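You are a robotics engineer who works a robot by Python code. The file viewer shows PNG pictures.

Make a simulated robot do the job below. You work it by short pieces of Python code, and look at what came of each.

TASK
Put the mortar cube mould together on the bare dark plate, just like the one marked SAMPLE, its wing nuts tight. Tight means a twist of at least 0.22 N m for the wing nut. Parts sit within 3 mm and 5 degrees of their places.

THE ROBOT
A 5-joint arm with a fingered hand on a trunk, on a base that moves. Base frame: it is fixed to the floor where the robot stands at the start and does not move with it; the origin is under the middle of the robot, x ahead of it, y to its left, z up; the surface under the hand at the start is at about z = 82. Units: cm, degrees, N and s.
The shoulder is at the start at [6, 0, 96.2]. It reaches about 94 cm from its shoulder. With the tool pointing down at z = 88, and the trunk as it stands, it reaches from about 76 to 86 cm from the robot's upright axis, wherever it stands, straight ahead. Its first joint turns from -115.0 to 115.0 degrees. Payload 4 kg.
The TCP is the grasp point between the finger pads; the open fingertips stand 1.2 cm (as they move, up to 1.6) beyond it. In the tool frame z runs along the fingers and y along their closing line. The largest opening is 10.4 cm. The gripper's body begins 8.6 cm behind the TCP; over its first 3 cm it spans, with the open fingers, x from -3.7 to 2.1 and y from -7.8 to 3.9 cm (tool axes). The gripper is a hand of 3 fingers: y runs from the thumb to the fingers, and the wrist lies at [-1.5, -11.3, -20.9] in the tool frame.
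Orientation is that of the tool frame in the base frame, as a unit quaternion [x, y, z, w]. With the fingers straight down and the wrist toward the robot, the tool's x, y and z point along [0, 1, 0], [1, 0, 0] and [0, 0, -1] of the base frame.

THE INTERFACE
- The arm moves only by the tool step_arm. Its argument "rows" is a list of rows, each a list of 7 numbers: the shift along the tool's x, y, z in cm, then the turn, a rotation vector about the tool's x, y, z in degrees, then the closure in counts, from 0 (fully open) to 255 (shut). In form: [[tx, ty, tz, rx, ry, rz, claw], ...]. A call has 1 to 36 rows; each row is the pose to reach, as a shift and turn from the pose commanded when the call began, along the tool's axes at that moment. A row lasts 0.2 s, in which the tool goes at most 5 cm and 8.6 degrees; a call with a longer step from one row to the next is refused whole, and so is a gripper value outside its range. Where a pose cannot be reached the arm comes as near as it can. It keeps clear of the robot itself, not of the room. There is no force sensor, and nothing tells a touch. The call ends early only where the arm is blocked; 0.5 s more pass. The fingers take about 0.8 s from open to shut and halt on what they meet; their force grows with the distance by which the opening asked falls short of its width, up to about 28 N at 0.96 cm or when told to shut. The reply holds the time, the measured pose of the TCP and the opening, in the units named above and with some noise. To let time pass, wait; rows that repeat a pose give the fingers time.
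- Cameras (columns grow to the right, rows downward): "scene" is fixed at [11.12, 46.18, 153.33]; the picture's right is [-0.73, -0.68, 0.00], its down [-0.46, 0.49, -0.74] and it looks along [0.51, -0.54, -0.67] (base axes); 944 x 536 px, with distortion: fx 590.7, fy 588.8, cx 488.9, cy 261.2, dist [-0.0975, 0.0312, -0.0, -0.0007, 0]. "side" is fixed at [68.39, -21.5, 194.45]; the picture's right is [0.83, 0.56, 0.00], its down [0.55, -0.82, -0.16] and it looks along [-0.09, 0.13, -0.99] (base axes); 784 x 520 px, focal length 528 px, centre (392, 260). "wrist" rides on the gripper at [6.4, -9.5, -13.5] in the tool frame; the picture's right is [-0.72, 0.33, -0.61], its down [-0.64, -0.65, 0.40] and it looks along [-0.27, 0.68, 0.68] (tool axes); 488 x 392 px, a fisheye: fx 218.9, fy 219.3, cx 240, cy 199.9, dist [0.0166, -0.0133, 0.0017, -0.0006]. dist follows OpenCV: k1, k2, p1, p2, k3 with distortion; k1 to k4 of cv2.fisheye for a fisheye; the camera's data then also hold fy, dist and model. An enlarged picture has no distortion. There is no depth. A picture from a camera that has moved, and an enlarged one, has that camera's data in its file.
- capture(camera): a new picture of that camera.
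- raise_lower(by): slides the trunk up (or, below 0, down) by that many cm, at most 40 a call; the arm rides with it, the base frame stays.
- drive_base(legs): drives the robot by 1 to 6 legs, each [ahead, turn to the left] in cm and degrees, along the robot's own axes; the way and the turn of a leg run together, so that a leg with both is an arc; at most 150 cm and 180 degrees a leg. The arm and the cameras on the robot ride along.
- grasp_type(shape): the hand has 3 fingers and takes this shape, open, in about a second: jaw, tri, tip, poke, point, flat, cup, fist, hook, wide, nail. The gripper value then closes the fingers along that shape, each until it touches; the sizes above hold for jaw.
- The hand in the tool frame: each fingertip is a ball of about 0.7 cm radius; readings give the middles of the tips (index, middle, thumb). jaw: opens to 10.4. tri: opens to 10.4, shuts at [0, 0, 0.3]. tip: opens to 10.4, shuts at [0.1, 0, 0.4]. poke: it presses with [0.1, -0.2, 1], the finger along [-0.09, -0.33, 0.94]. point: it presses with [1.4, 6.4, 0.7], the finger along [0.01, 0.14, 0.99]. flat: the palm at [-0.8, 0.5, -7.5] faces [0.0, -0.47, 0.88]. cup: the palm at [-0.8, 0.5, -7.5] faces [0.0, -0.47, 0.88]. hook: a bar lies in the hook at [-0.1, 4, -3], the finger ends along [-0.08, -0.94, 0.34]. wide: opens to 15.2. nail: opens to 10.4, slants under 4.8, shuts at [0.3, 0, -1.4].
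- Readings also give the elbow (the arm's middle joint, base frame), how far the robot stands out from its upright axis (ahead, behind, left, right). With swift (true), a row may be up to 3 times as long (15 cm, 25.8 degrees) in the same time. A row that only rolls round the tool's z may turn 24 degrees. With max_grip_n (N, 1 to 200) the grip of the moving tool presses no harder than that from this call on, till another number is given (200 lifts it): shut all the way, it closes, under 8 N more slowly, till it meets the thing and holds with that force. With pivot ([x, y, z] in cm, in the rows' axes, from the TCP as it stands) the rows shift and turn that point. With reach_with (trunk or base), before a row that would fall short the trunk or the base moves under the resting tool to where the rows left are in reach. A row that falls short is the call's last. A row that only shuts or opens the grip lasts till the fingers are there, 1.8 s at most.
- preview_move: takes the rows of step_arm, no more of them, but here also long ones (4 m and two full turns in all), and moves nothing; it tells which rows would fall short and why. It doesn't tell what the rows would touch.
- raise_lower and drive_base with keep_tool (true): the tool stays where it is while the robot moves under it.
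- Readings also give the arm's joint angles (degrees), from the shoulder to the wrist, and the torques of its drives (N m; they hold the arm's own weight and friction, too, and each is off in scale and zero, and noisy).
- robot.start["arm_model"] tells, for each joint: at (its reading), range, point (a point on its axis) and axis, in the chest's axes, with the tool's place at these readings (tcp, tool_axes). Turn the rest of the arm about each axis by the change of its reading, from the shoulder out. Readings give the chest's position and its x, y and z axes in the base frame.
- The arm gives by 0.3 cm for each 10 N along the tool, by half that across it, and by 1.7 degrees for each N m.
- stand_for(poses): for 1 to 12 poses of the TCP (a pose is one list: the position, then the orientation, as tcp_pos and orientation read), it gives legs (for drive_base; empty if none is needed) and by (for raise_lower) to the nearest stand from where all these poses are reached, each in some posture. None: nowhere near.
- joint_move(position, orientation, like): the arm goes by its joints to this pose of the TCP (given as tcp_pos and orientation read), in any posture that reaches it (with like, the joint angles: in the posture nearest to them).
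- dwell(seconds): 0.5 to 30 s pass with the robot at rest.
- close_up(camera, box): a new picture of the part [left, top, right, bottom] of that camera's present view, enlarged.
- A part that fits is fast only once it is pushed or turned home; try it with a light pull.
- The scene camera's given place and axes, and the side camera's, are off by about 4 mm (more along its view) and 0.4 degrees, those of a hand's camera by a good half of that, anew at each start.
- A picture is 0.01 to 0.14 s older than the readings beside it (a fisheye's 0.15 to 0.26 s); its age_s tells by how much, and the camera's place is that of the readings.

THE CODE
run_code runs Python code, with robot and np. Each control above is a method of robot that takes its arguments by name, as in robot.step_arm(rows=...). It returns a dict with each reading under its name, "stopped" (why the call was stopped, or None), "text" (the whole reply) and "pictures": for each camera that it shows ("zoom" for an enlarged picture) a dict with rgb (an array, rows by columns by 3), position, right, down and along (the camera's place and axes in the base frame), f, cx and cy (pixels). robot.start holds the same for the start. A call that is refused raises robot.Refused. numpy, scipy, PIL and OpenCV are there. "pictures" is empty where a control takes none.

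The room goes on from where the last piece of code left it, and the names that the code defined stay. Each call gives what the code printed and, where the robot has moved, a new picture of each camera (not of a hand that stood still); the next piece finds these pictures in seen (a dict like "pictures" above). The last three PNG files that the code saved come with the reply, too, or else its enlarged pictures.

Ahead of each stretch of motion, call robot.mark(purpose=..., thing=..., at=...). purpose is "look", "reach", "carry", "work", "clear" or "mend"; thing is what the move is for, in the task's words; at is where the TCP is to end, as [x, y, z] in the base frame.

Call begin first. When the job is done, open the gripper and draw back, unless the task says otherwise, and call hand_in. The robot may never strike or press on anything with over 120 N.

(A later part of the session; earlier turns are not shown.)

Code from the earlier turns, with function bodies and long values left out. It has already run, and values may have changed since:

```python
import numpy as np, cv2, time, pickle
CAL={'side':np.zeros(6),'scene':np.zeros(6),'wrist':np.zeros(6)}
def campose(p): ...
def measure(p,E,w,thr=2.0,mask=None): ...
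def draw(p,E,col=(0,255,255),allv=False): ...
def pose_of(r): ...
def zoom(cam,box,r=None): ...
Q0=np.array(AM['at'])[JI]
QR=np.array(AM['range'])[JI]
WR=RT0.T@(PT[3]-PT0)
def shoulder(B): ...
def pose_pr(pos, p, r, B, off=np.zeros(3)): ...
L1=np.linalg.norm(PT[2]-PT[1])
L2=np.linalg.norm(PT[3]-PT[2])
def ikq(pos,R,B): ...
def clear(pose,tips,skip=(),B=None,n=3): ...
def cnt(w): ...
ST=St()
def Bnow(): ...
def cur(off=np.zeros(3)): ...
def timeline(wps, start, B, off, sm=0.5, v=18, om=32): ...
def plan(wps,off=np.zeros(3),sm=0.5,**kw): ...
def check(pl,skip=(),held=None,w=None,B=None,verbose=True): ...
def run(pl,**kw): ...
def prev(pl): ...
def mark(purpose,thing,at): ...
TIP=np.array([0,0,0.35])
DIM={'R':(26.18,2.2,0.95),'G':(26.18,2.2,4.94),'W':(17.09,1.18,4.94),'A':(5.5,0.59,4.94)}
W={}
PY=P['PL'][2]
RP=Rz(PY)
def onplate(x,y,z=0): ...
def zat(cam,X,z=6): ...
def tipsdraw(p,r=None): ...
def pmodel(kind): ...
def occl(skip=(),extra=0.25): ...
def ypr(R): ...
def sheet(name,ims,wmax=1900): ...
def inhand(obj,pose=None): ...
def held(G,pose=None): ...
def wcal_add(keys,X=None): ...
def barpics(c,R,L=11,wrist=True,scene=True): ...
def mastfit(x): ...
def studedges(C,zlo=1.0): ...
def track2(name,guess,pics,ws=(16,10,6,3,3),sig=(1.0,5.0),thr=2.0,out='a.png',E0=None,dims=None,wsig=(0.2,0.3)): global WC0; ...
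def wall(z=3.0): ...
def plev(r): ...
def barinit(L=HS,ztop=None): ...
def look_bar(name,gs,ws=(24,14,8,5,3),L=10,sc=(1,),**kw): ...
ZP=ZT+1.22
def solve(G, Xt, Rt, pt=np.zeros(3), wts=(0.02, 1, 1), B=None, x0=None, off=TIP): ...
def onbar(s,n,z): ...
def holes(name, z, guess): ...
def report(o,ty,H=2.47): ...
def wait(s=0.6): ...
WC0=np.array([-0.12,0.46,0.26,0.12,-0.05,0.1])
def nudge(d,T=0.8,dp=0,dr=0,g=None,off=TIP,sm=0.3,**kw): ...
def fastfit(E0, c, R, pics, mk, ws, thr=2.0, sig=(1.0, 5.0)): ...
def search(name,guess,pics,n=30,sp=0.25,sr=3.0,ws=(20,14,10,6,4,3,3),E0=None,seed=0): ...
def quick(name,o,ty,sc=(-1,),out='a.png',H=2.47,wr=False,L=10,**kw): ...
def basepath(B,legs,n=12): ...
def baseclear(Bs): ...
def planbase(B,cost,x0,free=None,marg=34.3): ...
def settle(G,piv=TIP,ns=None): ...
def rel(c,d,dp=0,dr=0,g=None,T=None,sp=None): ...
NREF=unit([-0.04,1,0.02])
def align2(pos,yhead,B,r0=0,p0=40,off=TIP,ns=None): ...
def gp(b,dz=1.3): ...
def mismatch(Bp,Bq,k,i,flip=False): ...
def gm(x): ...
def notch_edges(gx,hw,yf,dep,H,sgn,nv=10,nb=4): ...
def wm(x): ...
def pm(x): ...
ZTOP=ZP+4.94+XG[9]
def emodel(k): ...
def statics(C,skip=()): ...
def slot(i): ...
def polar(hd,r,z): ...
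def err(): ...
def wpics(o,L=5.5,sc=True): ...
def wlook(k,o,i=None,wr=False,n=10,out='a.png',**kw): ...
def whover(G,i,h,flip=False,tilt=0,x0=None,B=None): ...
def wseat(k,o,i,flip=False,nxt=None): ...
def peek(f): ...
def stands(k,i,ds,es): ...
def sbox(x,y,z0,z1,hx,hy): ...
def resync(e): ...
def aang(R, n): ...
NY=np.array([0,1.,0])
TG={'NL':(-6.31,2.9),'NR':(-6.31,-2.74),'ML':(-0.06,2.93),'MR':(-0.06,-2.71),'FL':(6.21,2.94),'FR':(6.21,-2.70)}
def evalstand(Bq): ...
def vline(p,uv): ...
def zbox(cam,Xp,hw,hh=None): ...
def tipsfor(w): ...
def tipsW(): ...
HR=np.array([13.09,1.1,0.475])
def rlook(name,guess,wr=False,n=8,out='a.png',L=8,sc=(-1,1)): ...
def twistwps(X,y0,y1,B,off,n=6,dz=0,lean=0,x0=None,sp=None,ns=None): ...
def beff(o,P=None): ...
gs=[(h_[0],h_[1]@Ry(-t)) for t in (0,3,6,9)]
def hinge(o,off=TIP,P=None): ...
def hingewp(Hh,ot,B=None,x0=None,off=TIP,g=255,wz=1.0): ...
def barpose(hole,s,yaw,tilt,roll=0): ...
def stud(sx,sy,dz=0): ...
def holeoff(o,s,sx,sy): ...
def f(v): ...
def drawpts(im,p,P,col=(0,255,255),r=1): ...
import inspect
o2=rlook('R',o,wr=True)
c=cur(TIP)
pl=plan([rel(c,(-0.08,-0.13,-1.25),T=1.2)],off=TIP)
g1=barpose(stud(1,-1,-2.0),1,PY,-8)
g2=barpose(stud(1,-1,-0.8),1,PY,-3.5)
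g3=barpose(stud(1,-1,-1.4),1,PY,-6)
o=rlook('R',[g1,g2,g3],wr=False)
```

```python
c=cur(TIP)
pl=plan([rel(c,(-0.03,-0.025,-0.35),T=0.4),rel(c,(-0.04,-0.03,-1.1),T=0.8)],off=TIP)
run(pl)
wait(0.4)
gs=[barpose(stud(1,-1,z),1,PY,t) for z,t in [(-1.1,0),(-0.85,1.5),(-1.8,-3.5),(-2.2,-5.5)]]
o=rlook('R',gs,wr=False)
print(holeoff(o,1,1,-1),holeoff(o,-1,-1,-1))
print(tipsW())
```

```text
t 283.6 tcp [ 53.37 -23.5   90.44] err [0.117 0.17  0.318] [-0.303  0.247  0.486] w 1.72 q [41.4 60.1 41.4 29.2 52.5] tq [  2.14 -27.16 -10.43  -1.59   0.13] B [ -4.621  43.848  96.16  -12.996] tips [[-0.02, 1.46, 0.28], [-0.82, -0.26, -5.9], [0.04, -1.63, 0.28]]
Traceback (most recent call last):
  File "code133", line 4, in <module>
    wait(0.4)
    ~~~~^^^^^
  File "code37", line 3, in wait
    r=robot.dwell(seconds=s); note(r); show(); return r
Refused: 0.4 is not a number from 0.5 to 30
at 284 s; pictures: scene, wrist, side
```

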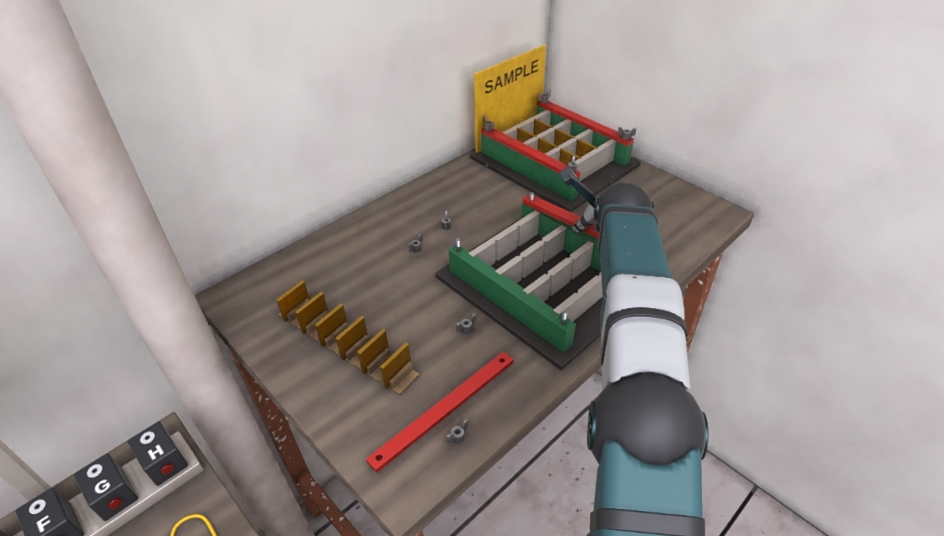

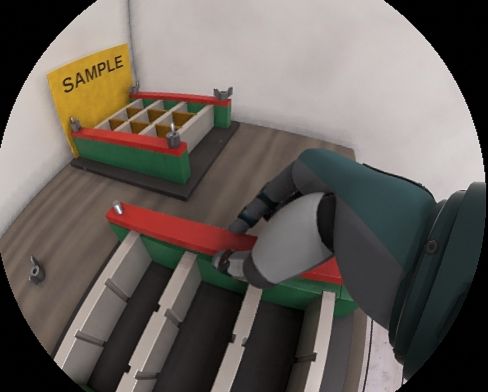

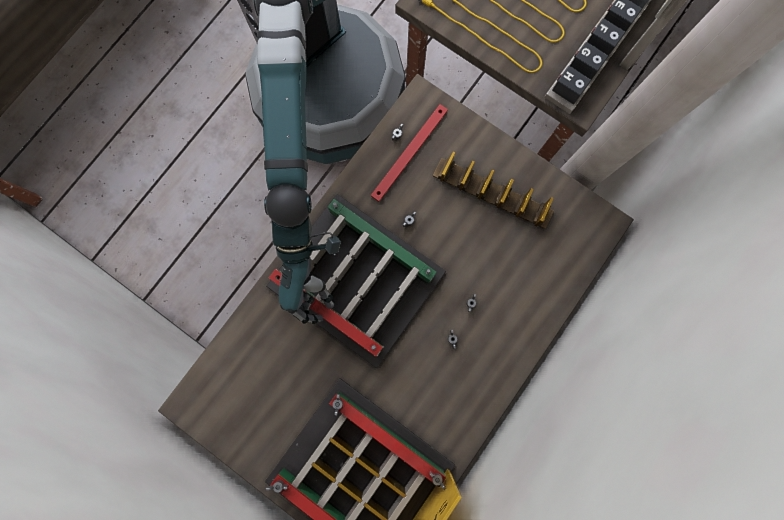

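```python
gs=[barpose(stud(1,-1,z),1,PY,t) for z,t in [(-1.1,0),(-0.85,1.5),(-1.8,-3.5),(-2.2,-5.5)]]
o=rlook('R',gs,wr=False)
print(holeoff(o,1,1,-1),holeoff(o,-1,-1,-1))
print(tipsW())
```

```text
R c [ 53.63  -23.877  89.789] plate [ 0.007 -9.349  6.719] ypr [0.183 5.384 0.548] moved [ 0.001 -0.001  0.     0.005  0.01  -0.007] sd [0.008 0.005 0.009 0.203 0.063 0.038] fit 368 0.94 12 1.0 wcam [-0.067  0.526  0.384  0.205 -0.06   0.221]
[-0.09  -0.031 -2.235] [ 0.014 -0.105 -0.041]
[[ 53.433 -24.961  90.171]
 [ 49.177 -23.076  94.657]
 [ 53.672 -21.881  90.278]]
at 284 s; pictures: a.png
```

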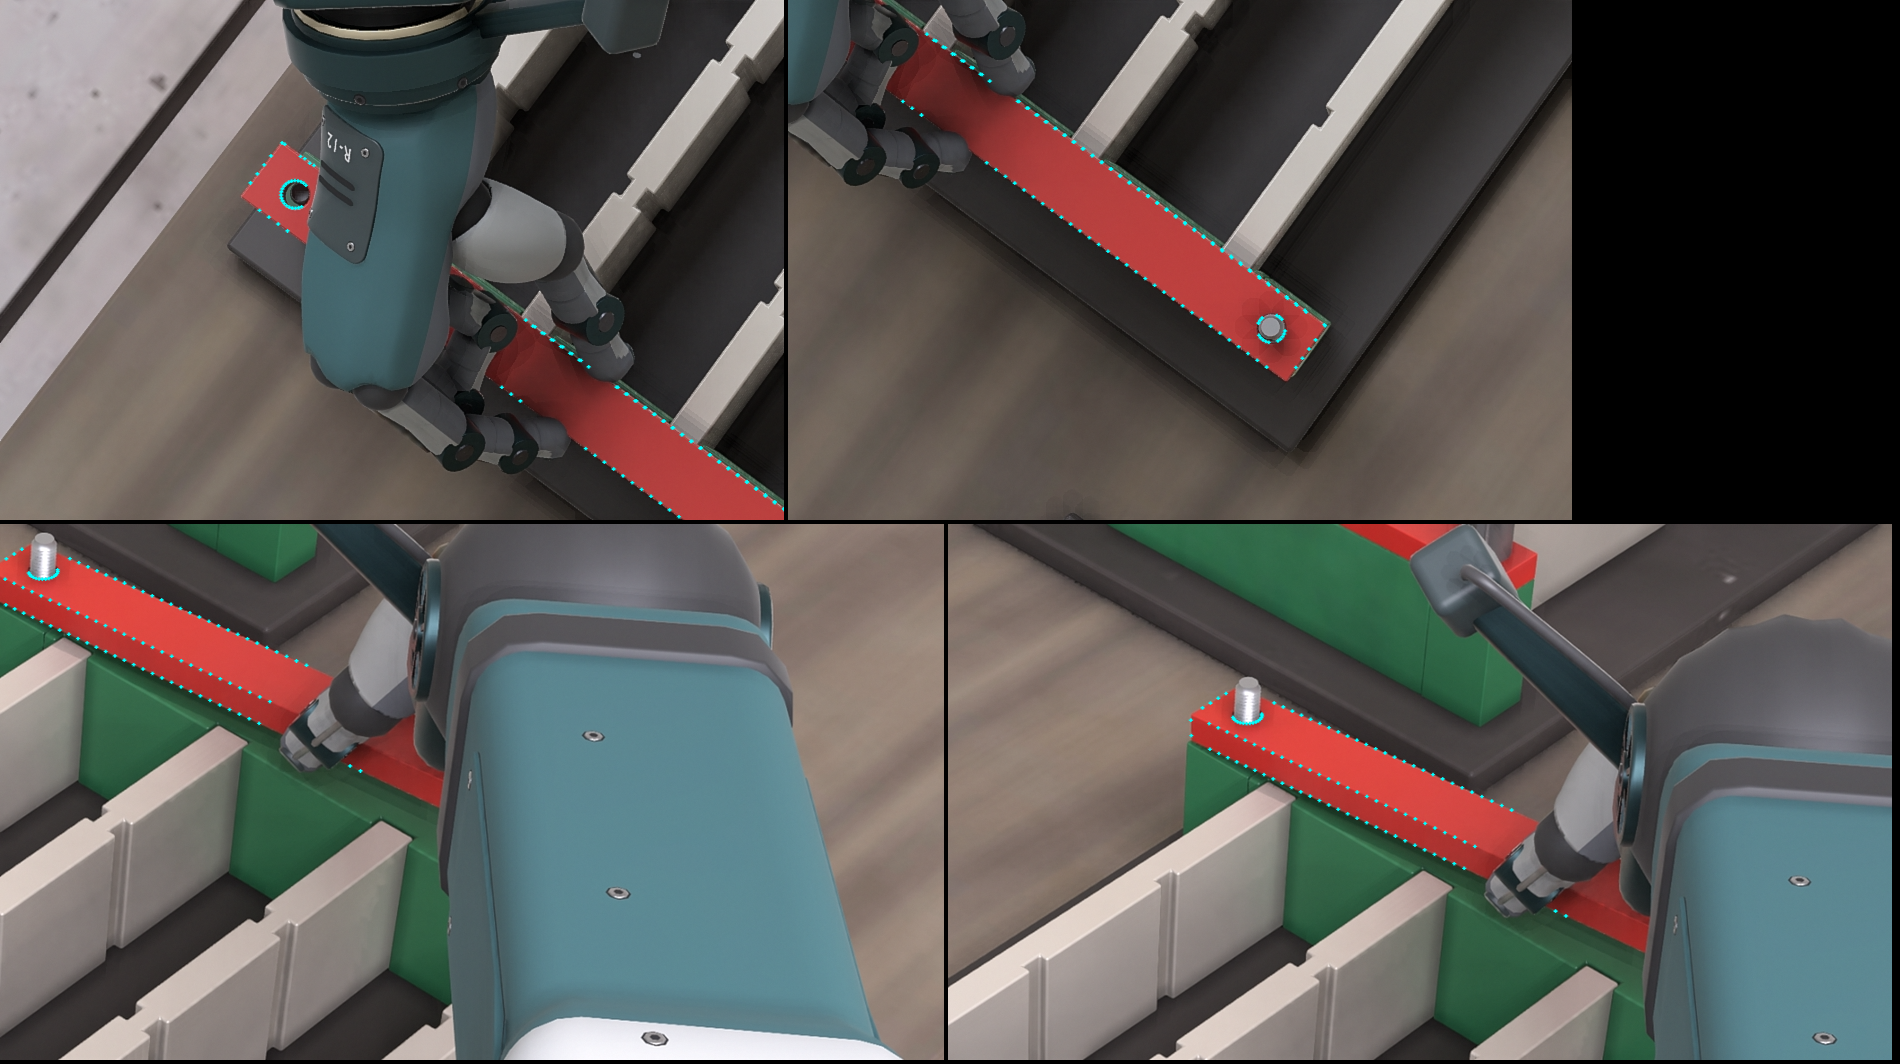

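```python
c=cur(TIP)
pl=plan([rel(c,(0.0,0.05,-0.1),T=0.2),rel(c,(0.0,0.05,-0.55),T=0.6)],off=TIP)
run(pl)
gs=[barpose(stud(1,-1,-2.3),1,PY,t) for t in (-5.4,-4,-2.8)]
o=rlook('R',gs,wr=False)
hn=holeoff(o,-1,-1,-1)
print(holeoff(o,1,1,-1),hn)
if hn[2]<-0.55:
    c=cur(TIP); dz=88.54-o[0][2]-0.03
    print('go on',dz)
    run(plan([rel(c,(0,0,dz),T=0.8)],off=TIP))
    o=rlook('R',[barpose(stud(1,-1,-2.4),1,PY,0)],wr=False)
    print(holeoff(o,1,1,-1),holeoff(o,-1,-1,-1))
```

```text
t 285.1 tcp [ 53.26 -23.58  89.94] err [0.005 0.04  0.368] [-0.411  0.25   0.429] w 1.74 q [41.4 60.2 42.  28.5 52.5] tq [  2.18 -27.53 -11.06  -1.83   0.14] B [ -4.622  43.85   96.16  -12.996] tips [[-0.02, 1.46, 0.28], [-0.82, -0.26, -5.9], [0.04, -1.63, 0.28]]
R c [ 53.606 -23.857  89.277] plate [-0.019 -9.33   6.207] ypr [ 0.087  3.126 -0.033] moved [-0.006 -0.001 -0.002 -0.042 -0.032  0.016] sd [0.01  0.005 0.009 0.212 0.065 0.041] fit 365 0.97 12 1.0 wcam [-0.067  0.526  0.384  0.205 -0.06   0.221]
[-0.062 -0.036 -2.29 ] [-0.027 -0.071 -1.015]
go on -0.7666305699311511
t 286.5 tcp [ 53.2  -23.64  89.05] err [-0.055 -0.02   0.245] [-0.342  0.142  0.212] w 1.74 q [41.4 60.2 43.2 27.1 52.5] tq [  0.91 -26.65  -9.71  -1.26   0.13] B [ -4.623  43.85   96.161 -12.996] tips [[-0.02, 1.46, 0.28], [-0.82, -0.26, -5.9], [-0.11, -1.61, 0.3]]
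R c [ 53.599 -23.836  88.526] plate [-0.026 -9.31   5.456] ypr [ 0.011 -0.062 -0.486] moved [-0.002  0.001  0.    -0.017 -0.003 -0.005] sd [0.011 0.006 0.009 0.21  0.068 0.043] fit 360 0.99 12 1.0 wcam [-0.067  0.526  0.384  0.205 -0.06   0.221]
[-0.026 -0.035 -2.392] [-0.026 -0.039 -2.417]
at 287 s; pictures: scene, wrist, side, a.png
```

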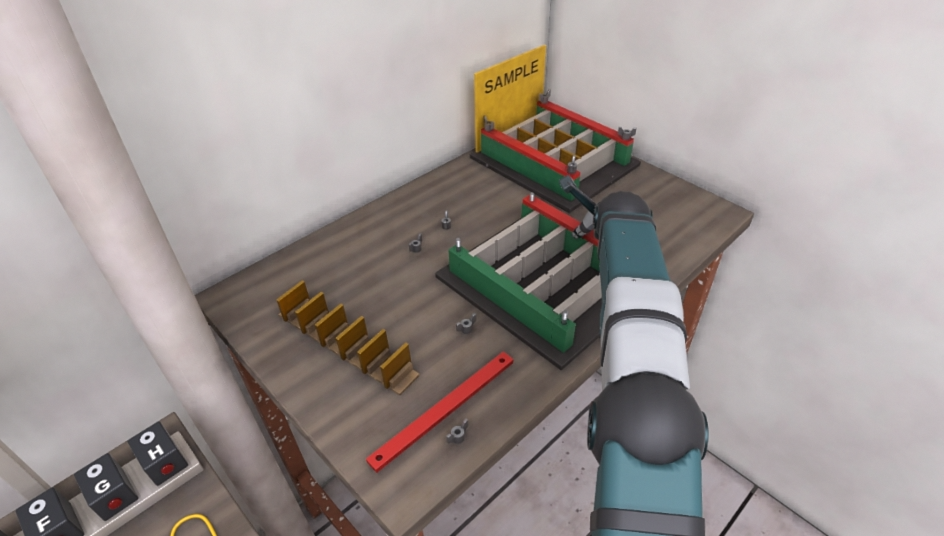

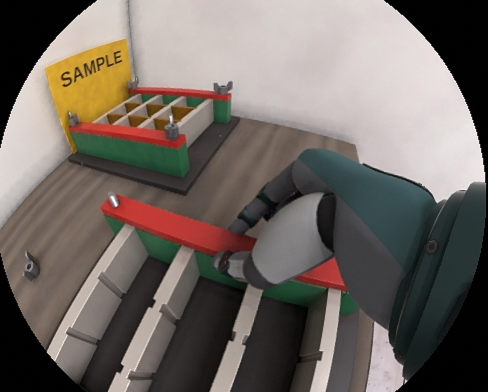

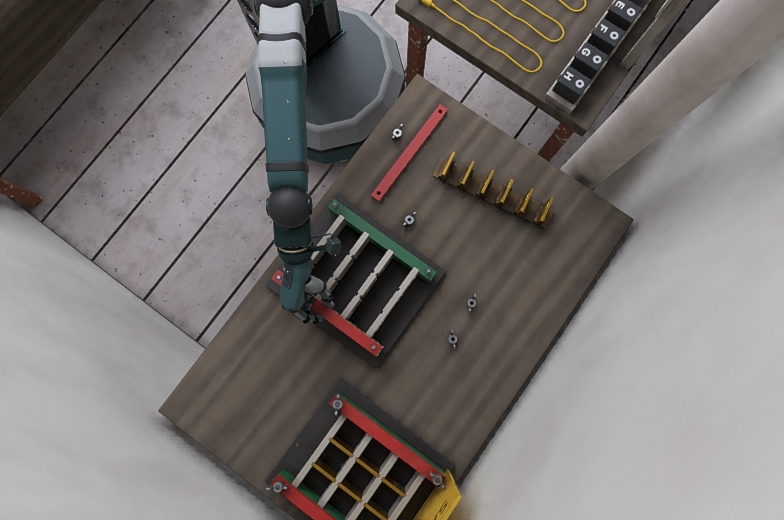

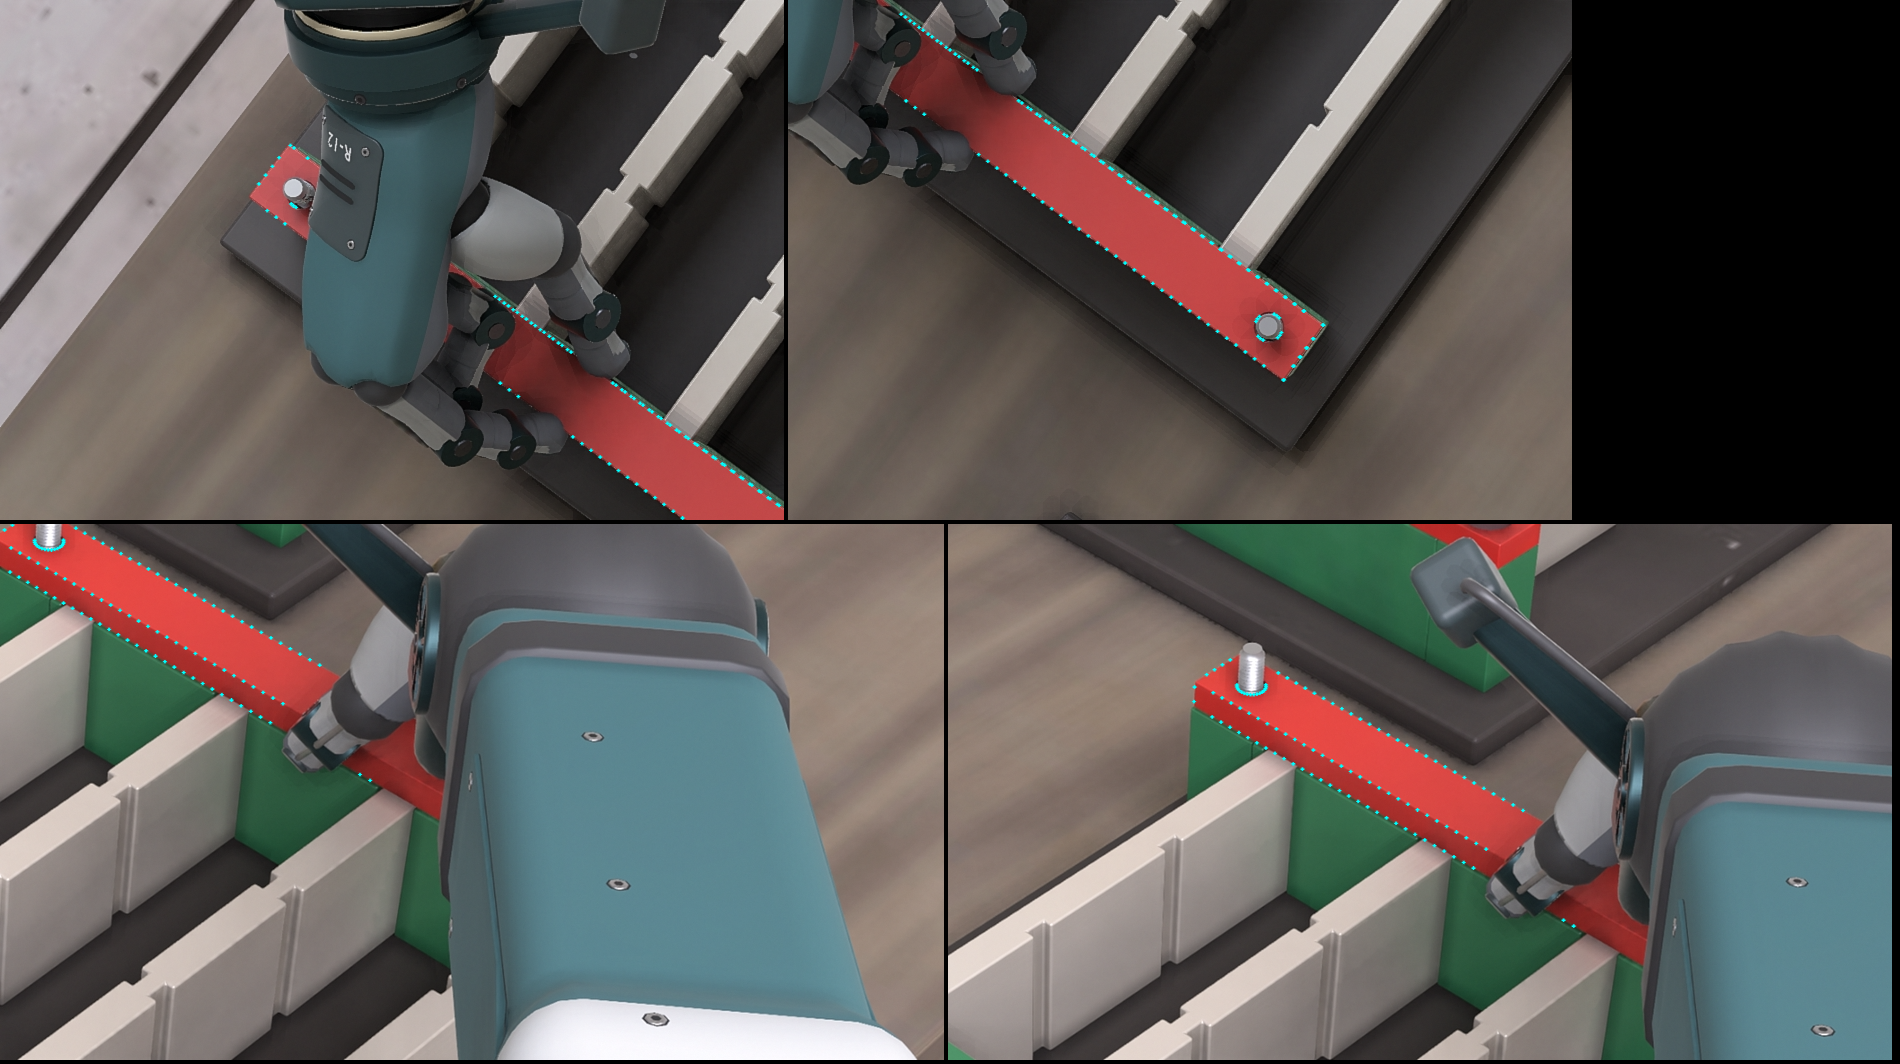

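```python
oR2=o
print([k for k in W])
print(W['A5'])
print(W.get('rack'))
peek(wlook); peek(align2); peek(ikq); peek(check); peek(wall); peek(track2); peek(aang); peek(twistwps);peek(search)
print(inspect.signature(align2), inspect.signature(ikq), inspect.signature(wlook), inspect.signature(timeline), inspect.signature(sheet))
p1=zat('scene',[68,18,85],4); p2=zat('side',[68,18,85],4); p3=zat('scene',[78,19,85],6)
print(type(p1), p1.keys())
sheet([p1['rgb'],p2['rgb'],p3['rgb']],'a.png')
```

```text
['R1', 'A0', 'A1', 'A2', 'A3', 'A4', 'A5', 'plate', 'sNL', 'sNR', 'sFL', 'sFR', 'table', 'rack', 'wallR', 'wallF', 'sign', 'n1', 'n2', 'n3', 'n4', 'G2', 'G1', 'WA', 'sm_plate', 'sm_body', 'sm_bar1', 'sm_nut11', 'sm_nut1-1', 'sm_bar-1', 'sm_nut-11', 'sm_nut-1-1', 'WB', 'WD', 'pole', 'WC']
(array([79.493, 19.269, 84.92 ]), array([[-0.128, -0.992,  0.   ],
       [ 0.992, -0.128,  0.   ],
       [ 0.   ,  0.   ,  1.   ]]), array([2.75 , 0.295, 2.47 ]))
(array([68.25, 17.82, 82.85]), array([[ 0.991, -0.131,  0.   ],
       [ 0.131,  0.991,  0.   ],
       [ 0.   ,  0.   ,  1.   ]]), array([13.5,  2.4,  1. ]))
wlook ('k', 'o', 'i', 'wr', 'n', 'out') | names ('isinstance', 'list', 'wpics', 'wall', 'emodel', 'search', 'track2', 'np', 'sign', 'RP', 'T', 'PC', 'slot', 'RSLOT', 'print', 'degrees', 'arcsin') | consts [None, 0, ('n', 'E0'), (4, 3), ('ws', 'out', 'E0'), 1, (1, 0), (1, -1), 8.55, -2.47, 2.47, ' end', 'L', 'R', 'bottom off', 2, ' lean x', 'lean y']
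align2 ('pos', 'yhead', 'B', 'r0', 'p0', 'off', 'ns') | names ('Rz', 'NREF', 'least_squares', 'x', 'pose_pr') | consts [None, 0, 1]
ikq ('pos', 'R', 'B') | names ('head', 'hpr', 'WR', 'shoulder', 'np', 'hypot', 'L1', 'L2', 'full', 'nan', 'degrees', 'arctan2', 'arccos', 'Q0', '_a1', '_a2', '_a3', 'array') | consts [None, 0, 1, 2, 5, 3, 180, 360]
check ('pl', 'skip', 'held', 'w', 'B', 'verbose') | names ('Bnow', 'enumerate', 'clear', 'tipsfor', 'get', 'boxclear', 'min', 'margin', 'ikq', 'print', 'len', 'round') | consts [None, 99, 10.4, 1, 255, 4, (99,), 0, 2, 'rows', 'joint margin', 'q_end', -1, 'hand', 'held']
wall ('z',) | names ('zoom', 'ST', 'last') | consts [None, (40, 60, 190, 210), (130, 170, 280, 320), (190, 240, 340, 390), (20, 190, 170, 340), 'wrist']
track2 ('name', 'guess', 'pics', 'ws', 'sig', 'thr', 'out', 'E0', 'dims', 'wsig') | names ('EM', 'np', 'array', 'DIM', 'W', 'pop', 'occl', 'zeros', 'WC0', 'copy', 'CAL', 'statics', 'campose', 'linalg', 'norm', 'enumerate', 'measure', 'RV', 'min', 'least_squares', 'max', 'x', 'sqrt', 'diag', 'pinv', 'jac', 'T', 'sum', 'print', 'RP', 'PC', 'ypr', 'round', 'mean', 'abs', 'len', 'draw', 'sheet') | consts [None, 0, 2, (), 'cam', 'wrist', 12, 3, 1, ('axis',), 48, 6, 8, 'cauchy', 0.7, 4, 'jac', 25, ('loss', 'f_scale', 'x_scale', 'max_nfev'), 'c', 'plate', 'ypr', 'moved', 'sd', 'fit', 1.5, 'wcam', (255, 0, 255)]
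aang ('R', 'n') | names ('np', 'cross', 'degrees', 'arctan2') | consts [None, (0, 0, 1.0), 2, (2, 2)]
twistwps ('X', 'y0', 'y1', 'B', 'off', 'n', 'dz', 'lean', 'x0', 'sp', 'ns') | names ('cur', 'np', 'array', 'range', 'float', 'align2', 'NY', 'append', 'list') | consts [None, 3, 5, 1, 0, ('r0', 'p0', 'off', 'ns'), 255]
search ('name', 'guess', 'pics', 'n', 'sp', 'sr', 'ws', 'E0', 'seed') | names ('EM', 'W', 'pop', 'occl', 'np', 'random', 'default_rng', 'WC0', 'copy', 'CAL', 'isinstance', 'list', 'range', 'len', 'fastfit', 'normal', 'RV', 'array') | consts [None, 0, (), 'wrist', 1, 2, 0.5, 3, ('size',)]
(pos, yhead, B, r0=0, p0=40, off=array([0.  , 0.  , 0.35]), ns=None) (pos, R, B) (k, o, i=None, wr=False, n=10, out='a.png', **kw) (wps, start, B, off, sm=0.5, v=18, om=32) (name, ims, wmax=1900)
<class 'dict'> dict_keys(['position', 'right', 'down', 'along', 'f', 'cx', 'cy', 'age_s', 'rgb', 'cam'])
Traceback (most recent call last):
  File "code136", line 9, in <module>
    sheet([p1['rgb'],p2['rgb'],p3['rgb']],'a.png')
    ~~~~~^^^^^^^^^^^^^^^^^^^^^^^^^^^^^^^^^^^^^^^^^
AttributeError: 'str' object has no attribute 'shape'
at 287 s; pictures: 847_zoom.png, 848_zoom.png, 849_zoom.png
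```

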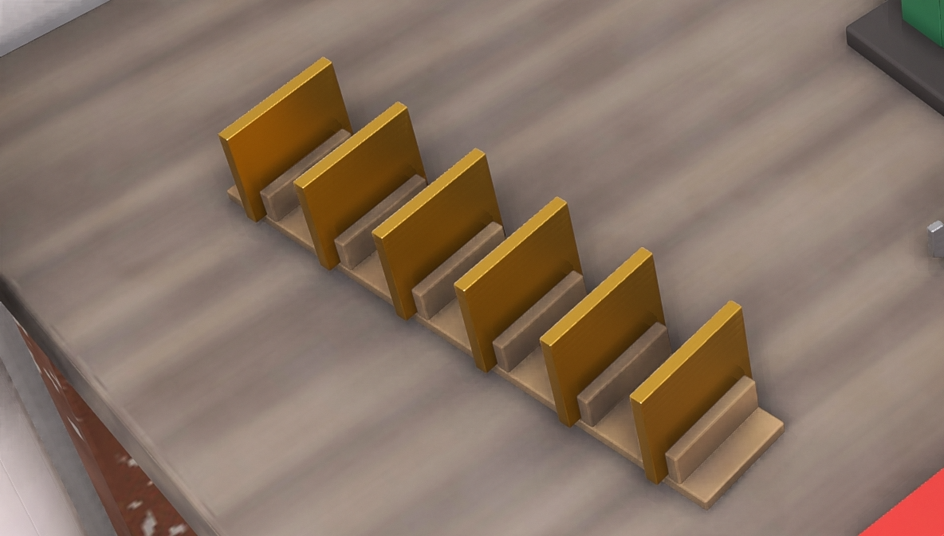

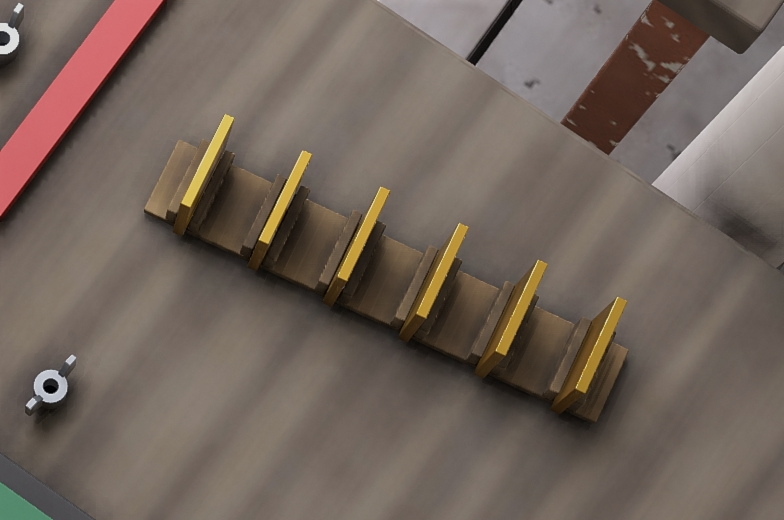

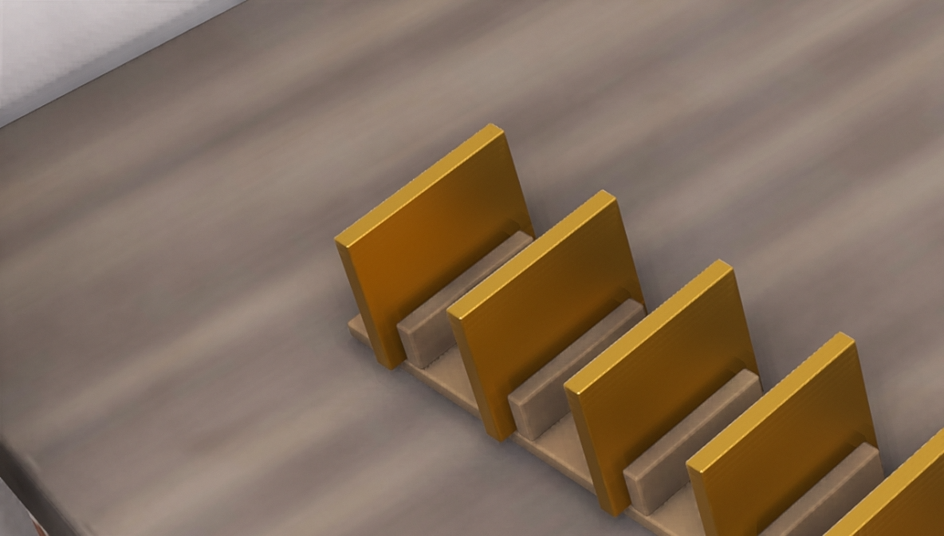

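```python
W['R2']=(oR2[0],oR2[1],HR)
B=Bnow(); print(NY,NREF,TG,DIM['A'])
for k in ['A5','A4','A3','A2','A1','A0']:
    c0,R0,h=W[k]
    X=c0+np.array([0,0,2.47-1.0])
    r=align2(X,7.4,B,r0=-25,p0=50,off=TIP,ns=NY)
    print(k,r)
    break
for k,(x,y) in TG.items():
    X=onplate(x,y,0); X[2]=ZTOP-1.0+0.6
    r=align2(X,PY-90,B,r0=55,p0=45,off=TIP,ns=NY); print(k,r); break
print(onplate(0,0,0))
```

```text
[0. 1. 0.] [-0.04   0.999  0.02 ] {'NL': (-6.31, 2.9), 'NR': (-6.31, -2.74), 'ML': (-0.06, 2.93), 'MR': (-0.06, -2.71), 'FL': (6.21, 2.94), 'FR': (6.21, -2.7)} (5.5, 0.59, 4.94)
A5 (array([ 41.021, -29.986]), (array([79.478, 19.383, 86.721]), array([[-0.122,  0.992,  0.042],
       [ 0.937,  0.129, -0.325],
       [-0.328, -0.   , -0.945]])))
NL (array([51.847, 53.701]), (array([ 47.599, -11.37 ,  87.838]), array([[ 0.773, -0.041,  0.633],
       [-0.032, -0.999, -0.026],
       [ 0.634, -0.   , -0.774]])))
[ 54.007 -14.536  83.07 ]
at 287 s; pictures: none, as the robot has not moved
```

```python
def apick(k,d=0,depth=1.0,dz=0):
    c0,R0,h=W[k]
    X=c0+R0[:,0]*d+np.array([0,0,2.47-depth+dz])
    yaw=np.degrees(np.arctan2(R0[1,0],R0[0,0]))-90
    pr,P=align2(X,yaw,Bnow(),r0=-25,p0=50,off=TIP,ns=NY)
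    return X,pr,P
def aplace(k,dz=0,depth=1.0):
    x,y=TG[k]; X=onplate(x,y,0); X[2]=ZP+4.94-depth+dz
    pr,P=align2(X,PY-90,Bnow(),r0=55,p0=45,off=TIP,ns=NY)
    return X,pr,P
for k in ['A5','A4','A3','A2','A1','A0']:
    X,pr,P=apick(k)
    print(k,X,pr,'q',ikq(P[0],P[1],B),'q up',ikq(P[0]+[0,0,6],P[1],B),'lean',np.degrees(np.arccos(-P[1][2,2])))
    print('   ',clear(P,tipsfor(2.2),skip=(k,)) if True else '')
for k in TG:
    X,pr,P=aplace(k)
    print(k,X,pr,'q',ikq(P[0],P[1],B),'q up',ikq(P[0]+[0,0,6],P[1],B),'lean',np.degrees(np.arccos(-P[1][2,2])))
    for dz in (0,0.5,1.0):
        print('   ',dz,clear((P[0]+[0,0,dz],P[1]),tipsfor(0.5)),clear((P[0]+[0,0,dz],P[1]),tipsfor(2.0)))
```

```text
A5 [79.493 19.269 86.39 ] [ 41.006 -29.932] q [nan nan nan nan nan] q up [nan nan nan nan nan] lean 19.108270851447227
    [(0.4, 'A4'), (1.75, 'rack'), (3.75, 'table')]
A4 [74.99  18.693 86.39 ] [ 41.54  -31.736] q [  4.375  53.811  52.439  32.215 -31.736] q up [  4.375  52.024  46.001  40.44  -31.736] lean 20.41260480274828
    [(0.38, 'A3'), (0.5, 'A5'), (1.75, 'rack')]
A3 [70.492 18.113 86.39 ] [ 42.136 -33.608] q [  5.754  44.543  69.493  23.832 -33.608] q up [  5.754  41.528  64.817  31.523 -33.608] lean 21.796108241427543
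    [(0.37, 'A2'), (0.49, 'A4'), (1.75, 'rack')]
A2 [65.996 17.533 86.39 ] [ 42.879 -35.761] q [  7.279  37.146  82.782  17.199 -35.761] q up [  7.279  33.437  78.73   24.959 -35.761] lean 23.429397661062414
    [(0.36, 'A1'), (0.48, 'A3'), (1.74, 'rack')]
A1 [61.499 16.954 86.39 ] [ 43.767 -38.128] q [  8.978  30.671  94.148  11.418 -38.128] q up [  8.978  26.385  90.39   19.463 -38.128] lean 25.28055066965695
    [(0.35, 'A0'), (0.47, 'A2'), (1.74, 'rack')]
A0 [56.999 16.379 86.39 ] [ 44.805 -40.656] q [ 10.884  24.752 104.302   6.146 -40.656] q up [ 10.884  19.9   100.683  14.618 -40.656] lean 27.328045065633802
    [(0.47, 'A1'), (1.74, 'rack'), (3.74, 'table')]
NL [ 47.821 -11.379  87.01 ] [51.847 53.701] q [39.289 35.722 92.541 -0.105 53.701] q up [39.289 30.831 89.852  7.475 53.701] lean 39.33010367385532
    0 [(0.25, 'WA'), (1.69, 'WC'), (2.02, 'G1')] [(0.25, 'WA'), (1.42, 'G1'), (1.69, 'WC')]
    0.5 [(0.71, 'WA'), (1.69, 'WC'), (2.19, 'G1')] [(0.71, 'WA'), (1.58, 'G1'), (1.69, 'WC')]
    1.0 [(1.05, 'WA'), (1.69, 'WC'), (2.38, 'G1')] [(1.05, 'WA'), (1.69, 'WC'), (1.82, 'G1')]
NR [ 47.59  -17.015  87.01 ] [49.225 49.466] q [41.983 42.777 78.112  9.891 49.466] q up [41.983 38.728 74.858 17.195 49.466] lean 35.1390962632071
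    0 [(0.45, 'WA'), (0.78, 'R2'), (1.26, 'G2')] [(0.45, 'WA'), (0.78, 'R2'), (1.26, 'G2')]
    0.5 [(0.82, 'WA'), (1.01, 'R2'), (1.64, 'G2')] [(0.83, 'WA'), (1.01, 'R2'), (1.64, 'G2')]
    1.0 [(1.16, 'WA'), (1.32, 'R2'), (1.71, 'WC')] [(1.17, 'WA'), (1.32, 'R2'), (1.71, 'WC')]
ML [ 54.067 -11.606  87.01 ] [56.281 59.806] q [35.701 41.789 85.042 -3.107 59.806] q up [35.701 36.927 82.796  4.001 59.806] lean 45.96657337025536
    0 [(-0.1, 'WC'), (1.7, 'WD'), (1.92, 'G1')] [(-0.1, 'WC'), (1.34, 'G1'), (1.7, 'WD')]
    0.5 [(0.4, 'WC'), (1.69, 'WD'), (2.1, 'G1')] [(0.4, 'WC'), (1.49, 'G1'), (1.7, 'WD')]
    1.0 [(0.82, 'WC'), (1.69, 'WD'), (2.29, 'G1')] [(0.82, 'WC'), (1.7, 'WD'), (1.71, 'G1')]
MR [ 53.836 -17.241  87.01 ] [52.763 55.057] q [38.46  49.008 69.188  9.046 55.057] q up [38.46  45.087 66.105 16.049 55.057] lean 40.740221986504906
    0 [(0.18, 'WC'), (0.72, 'R2'), (1.07, 'G2')] [(0.18, 'WC'), (0.72, 'R2'), (1.07, 'G2')]
    0.5 [(0.64, 'WC'), (0.88, 'R2'), (1.42, 'G2')] [(0.64, 'WC'), (0.88, 'R2'), (1.42, 'G2')]
    1.0 [(0.98, 'WC'), (1.14, 'R2'), (1.71, 'WD')] [(0.98, 'WC'), (1.14, 'R2'), (1.72, 'WD')]
FL [ 60.332 -11.853  87.01 ] [61.69  66.051] q [32.477 48.962 75.893 -6.54  66.051] q up [32.477 44.075 74.221  0.019 66.051] lean 53.57241250484374
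    0 [(-0.52, 'WD'), (1.49, 'WC'), (1.73, 'WB')] [(-0.52, 'WD'), (1.26, 'G1'), (1.49, 'WC')]
    0.5 [(-0.02, 'WD'), (1.73, 'WB'), (1.99, 'G1')] [(-0.02, 'WD'), (1.42, 'G1'), (1.73, 'WB')]
    1.0 [(0.48, 'WD'), (1.73, 'WB'), (2.2, 'G1')] [(0.48, 'WD'), (1.61, 'G1'), (1.73, 'WB')]
FR [ 60.101 -17.488  87.01 ] [56.921 60.603] q [35.262 56.739 57.593  8.752 60.603] q up [35.262 52.985 54.622 15.477 60.603] lean 46.88938421901342
    0 [(-0.15, 'WD'), (0.71, 'R2'), (0.88, 'G2')] [(-0.15, 'WD'), (0.71, 'R2'), (0.88, 'G2')]
    0.5 [(0.35, 'WD'), (0.76, 'R2'), (1.17, 'G2')] [(0.35, 'WD'), (0.76, 'R2'), (1.17, 'G2')]
    1.0 [(0.79, 'WD'), (0.94, 'R2'), (1.53, 'G2')] [(0.79, 'WD'), (0.94, 'R2'), (1.53, 'G2')]
at 287 s; pictures: none, as the robot has not moved
```

```python
print(L1,L2,Q0,QR)
X,pr,P=apick('A5')
S=shoulder(B); print(S)
wr=P[0]+P[1]@WR; print(wr, np.linalg.norm(wr-S), L1+L2)
for d in (0,0.5,1,1.5,2,2.5):
    B2=B.copy(); B2[0]+=d*np.cos(np.radians(B[3])); B2[1]+=d*np.sin(np.radians(B[3]))
    pr2,P2=align2(X,7.4,B2,r0=-25,p0=50,off=TIP,ns=NY)
    print(d,ikq(P2[0],P2[1],B2),ikq(P2[0]+[0,0,3],P2[1],B2),baseclear(np.array([B2])))
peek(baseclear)
for dp in (0,-2,-4,-6):
    P2=pose_pr(X,pr[0]+dp,pr[1],B,TIP) if False else None
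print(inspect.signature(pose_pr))
p=zat('side',[27,47,20],3)
```

```text
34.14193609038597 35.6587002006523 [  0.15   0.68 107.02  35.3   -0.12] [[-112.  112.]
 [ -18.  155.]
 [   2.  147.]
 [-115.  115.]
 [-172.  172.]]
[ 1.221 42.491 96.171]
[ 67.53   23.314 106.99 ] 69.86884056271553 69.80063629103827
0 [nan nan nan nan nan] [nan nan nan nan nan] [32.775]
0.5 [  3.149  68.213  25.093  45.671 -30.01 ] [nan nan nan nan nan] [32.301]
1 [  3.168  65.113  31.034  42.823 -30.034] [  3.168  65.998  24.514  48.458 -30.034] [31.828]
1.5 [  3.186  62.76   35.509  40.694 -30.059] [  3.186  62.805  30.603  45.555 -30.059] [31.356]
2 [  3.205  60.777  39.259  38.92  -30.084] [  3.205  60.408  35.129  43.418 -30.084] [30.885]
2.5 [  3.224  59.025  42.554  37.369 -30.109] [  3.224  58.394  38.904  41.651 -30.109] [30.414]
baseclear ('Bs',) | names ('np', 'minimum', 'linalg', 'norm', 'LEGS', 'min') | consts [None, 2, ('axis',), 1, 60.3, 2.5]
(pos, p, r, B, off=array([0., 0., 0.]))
at 287 s; pictures: 850_zoom.png
```

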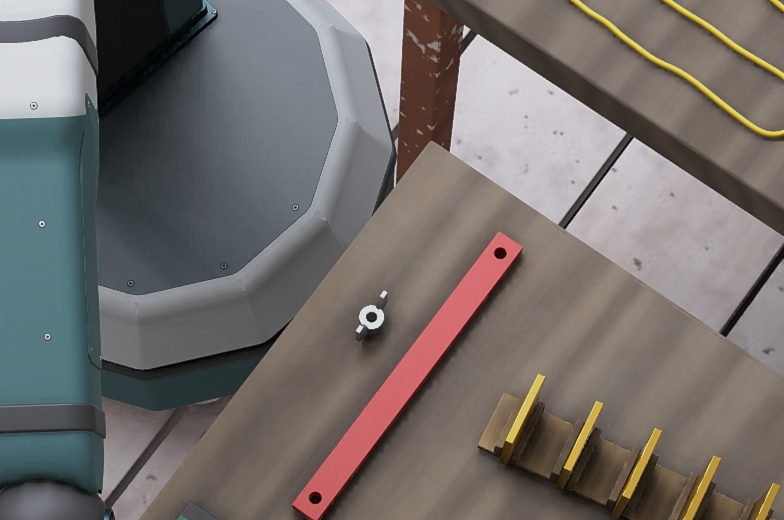

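```python
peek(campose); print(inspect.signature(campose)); print(WC0, CAL.keys(), CAL['wrist'])
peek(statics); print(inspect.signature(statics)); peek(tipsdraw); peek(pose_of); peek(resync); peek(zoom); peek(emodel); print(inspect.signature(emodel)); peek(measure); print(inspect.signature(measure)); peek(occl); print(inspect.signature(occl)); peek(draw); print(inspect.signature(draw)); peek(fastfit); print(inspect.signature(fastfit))
ws=wall()
p=ws[0]
a=campose(p)
print(a)
sv=CAL['wrist'].copy()
for i in range(6):
    CAL['wrist']=sv.copy(); CAL['wrist'][i]+=1
    b=campose(p); print(i,[np.array(y)-np.array(x) for x,y in zip(a,b)][:2])
CAL['wrist']=sv
print(pose_of(ST.last), p['position'])
```

```text
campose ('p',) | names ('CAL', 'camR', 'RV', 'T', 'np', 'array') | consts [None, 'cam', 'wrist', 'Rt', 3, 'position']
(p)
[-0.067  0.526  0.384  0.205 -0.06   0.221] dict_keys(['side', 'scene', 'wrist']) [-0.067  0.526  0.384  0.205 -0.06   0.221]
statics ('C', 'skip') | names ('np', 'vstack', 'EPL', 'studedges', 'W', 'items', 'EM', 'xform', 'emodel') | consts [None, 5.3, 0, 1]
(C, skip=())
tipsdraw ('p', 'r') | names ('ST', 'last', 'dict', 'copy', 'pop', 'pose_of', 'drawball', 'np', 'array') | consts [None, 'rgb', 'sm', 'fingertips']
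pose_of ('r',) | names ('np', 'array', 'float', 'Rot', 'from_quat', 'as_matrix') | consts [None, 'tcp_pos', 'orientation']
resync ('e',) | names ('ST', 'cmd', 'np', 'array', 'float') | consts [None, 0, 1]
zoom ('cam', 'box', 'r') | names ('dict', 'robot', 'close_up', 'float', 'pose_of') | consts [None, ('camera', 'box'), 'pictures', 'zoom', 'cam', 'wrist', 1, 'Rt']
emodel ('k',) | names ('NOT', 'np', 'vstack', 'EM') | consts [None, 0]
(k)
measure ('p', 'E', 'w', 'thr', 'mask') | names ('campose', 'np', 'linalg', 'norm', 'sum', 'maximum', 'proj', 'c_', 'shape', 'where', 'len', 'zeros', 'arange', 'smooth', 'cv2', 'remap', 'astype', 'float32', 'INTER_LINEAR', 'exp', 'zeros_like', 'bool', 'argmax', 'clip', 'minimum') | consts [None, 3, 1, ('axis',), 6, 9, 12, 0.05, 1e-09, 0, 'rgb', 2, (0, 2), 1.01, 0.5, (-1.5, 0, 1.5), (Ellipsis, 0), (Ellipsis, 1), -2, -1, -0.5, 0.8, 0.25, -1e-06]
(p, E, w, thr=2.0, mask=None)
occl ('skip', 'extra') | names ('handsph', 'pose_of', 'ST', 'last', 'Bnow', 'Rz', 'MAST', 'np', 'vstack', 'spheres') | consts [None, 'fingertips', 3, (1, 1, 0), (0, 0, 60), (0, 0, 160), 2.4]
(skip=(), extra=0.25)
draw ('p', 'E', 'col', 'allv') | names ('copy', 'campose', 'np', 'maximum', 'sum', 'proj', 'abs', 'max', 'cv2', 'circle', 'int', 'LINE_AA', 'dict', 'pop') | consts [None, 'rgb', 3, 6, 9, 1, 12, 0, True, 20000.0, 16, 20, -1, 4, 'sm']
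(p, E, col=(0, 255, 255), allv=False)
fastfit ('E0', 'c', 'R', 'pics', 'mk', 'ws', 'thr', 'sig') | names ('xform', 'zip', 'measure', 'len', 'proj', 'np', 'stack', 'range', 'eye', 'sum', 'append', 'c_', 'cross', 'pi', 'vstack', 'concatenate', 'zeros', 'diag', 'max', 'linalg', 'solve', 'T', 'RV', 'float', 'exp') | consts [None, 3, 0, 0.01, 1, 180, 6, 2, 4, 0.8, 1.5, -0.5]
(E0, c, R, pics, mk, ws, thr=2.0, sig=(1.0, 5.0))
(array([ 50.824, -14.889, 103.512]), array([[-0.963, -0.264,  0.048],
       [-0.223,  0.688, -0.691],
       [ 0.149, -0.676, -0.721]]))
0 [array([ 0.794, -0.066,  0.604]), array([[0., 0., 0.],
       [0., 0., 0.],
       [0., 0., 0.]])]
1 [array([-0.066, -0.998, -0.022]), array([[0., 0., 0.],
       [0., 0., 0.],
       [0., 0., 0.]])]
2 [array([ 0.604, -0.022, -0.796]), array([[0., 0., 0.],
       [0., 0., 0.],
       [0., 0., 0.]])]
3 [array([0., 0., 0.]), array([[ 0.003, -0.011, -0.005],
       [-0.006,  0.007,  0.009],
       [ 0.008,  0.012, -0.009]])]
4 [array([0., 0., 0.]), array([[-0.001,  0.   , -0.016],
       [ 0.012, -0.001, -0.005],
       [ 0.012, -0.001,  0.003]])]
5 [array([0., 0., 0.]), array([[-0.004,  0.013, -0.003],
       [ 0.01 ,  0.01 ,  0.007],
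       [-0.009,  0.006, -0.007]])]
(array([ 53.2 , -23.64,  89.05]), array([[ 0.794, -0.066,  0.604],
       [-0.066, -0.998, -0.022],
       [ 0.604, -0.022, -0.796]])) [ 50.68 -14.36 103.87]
at 287 s; pictures: 852_zoom.png, 853_zoom.png, 854_zoom.png
```

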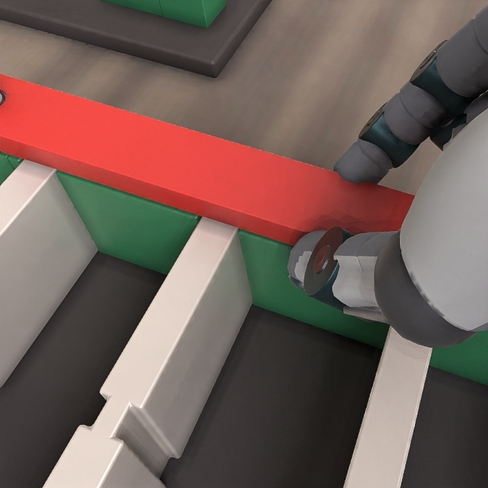

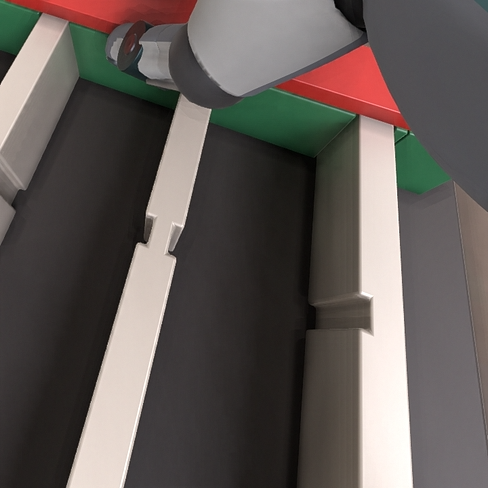

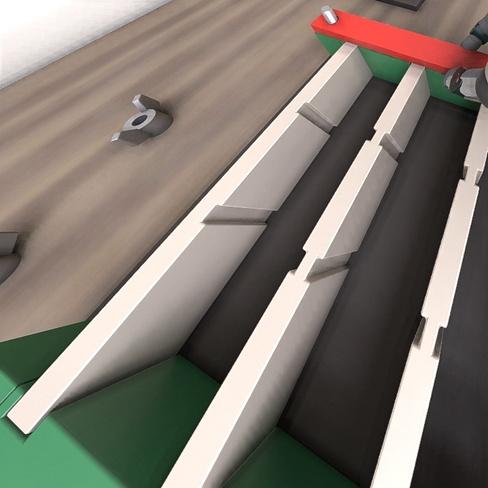

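```python
c=cur(TIP)
X,pr,P=apick('A0')
Xh=X+np.array([0,0.25,2.3])
g2=cnt(2.3)
wps=[rel(c,(0,0,0),g=cnt(3.6),T=0.4), rel(c,(0,0,1.5),g=cnt(3.6),sp=0.5), rel(c,(0,0.5,5.0),g=cnt(3.6)),
     [55.6,-3,95.5,47,8,g2], [Xh[0],Xh[1]-0.5,Xh[2]+3.5,pr[0],pr[1],g2],[*Xh,pr[0],pr[1],g2,0.6]]
pl=plan(wps,off=TIP,om=40)
check(pl); print(prev(pl))
```

```text
rows 24 joint margin 38.9 q_end [ 10.671  22.584 103.35    9.265 -40.656] hand [(-1.14, 'R2', 0), (-0.14, 'G2', 0), (1.28, 'A0', 23), (1.51, 'WC', 0), (1.89, 'A1', 23)] held []
every row is in reach
None
at 287 s; pictures: scene, wrist, side
```

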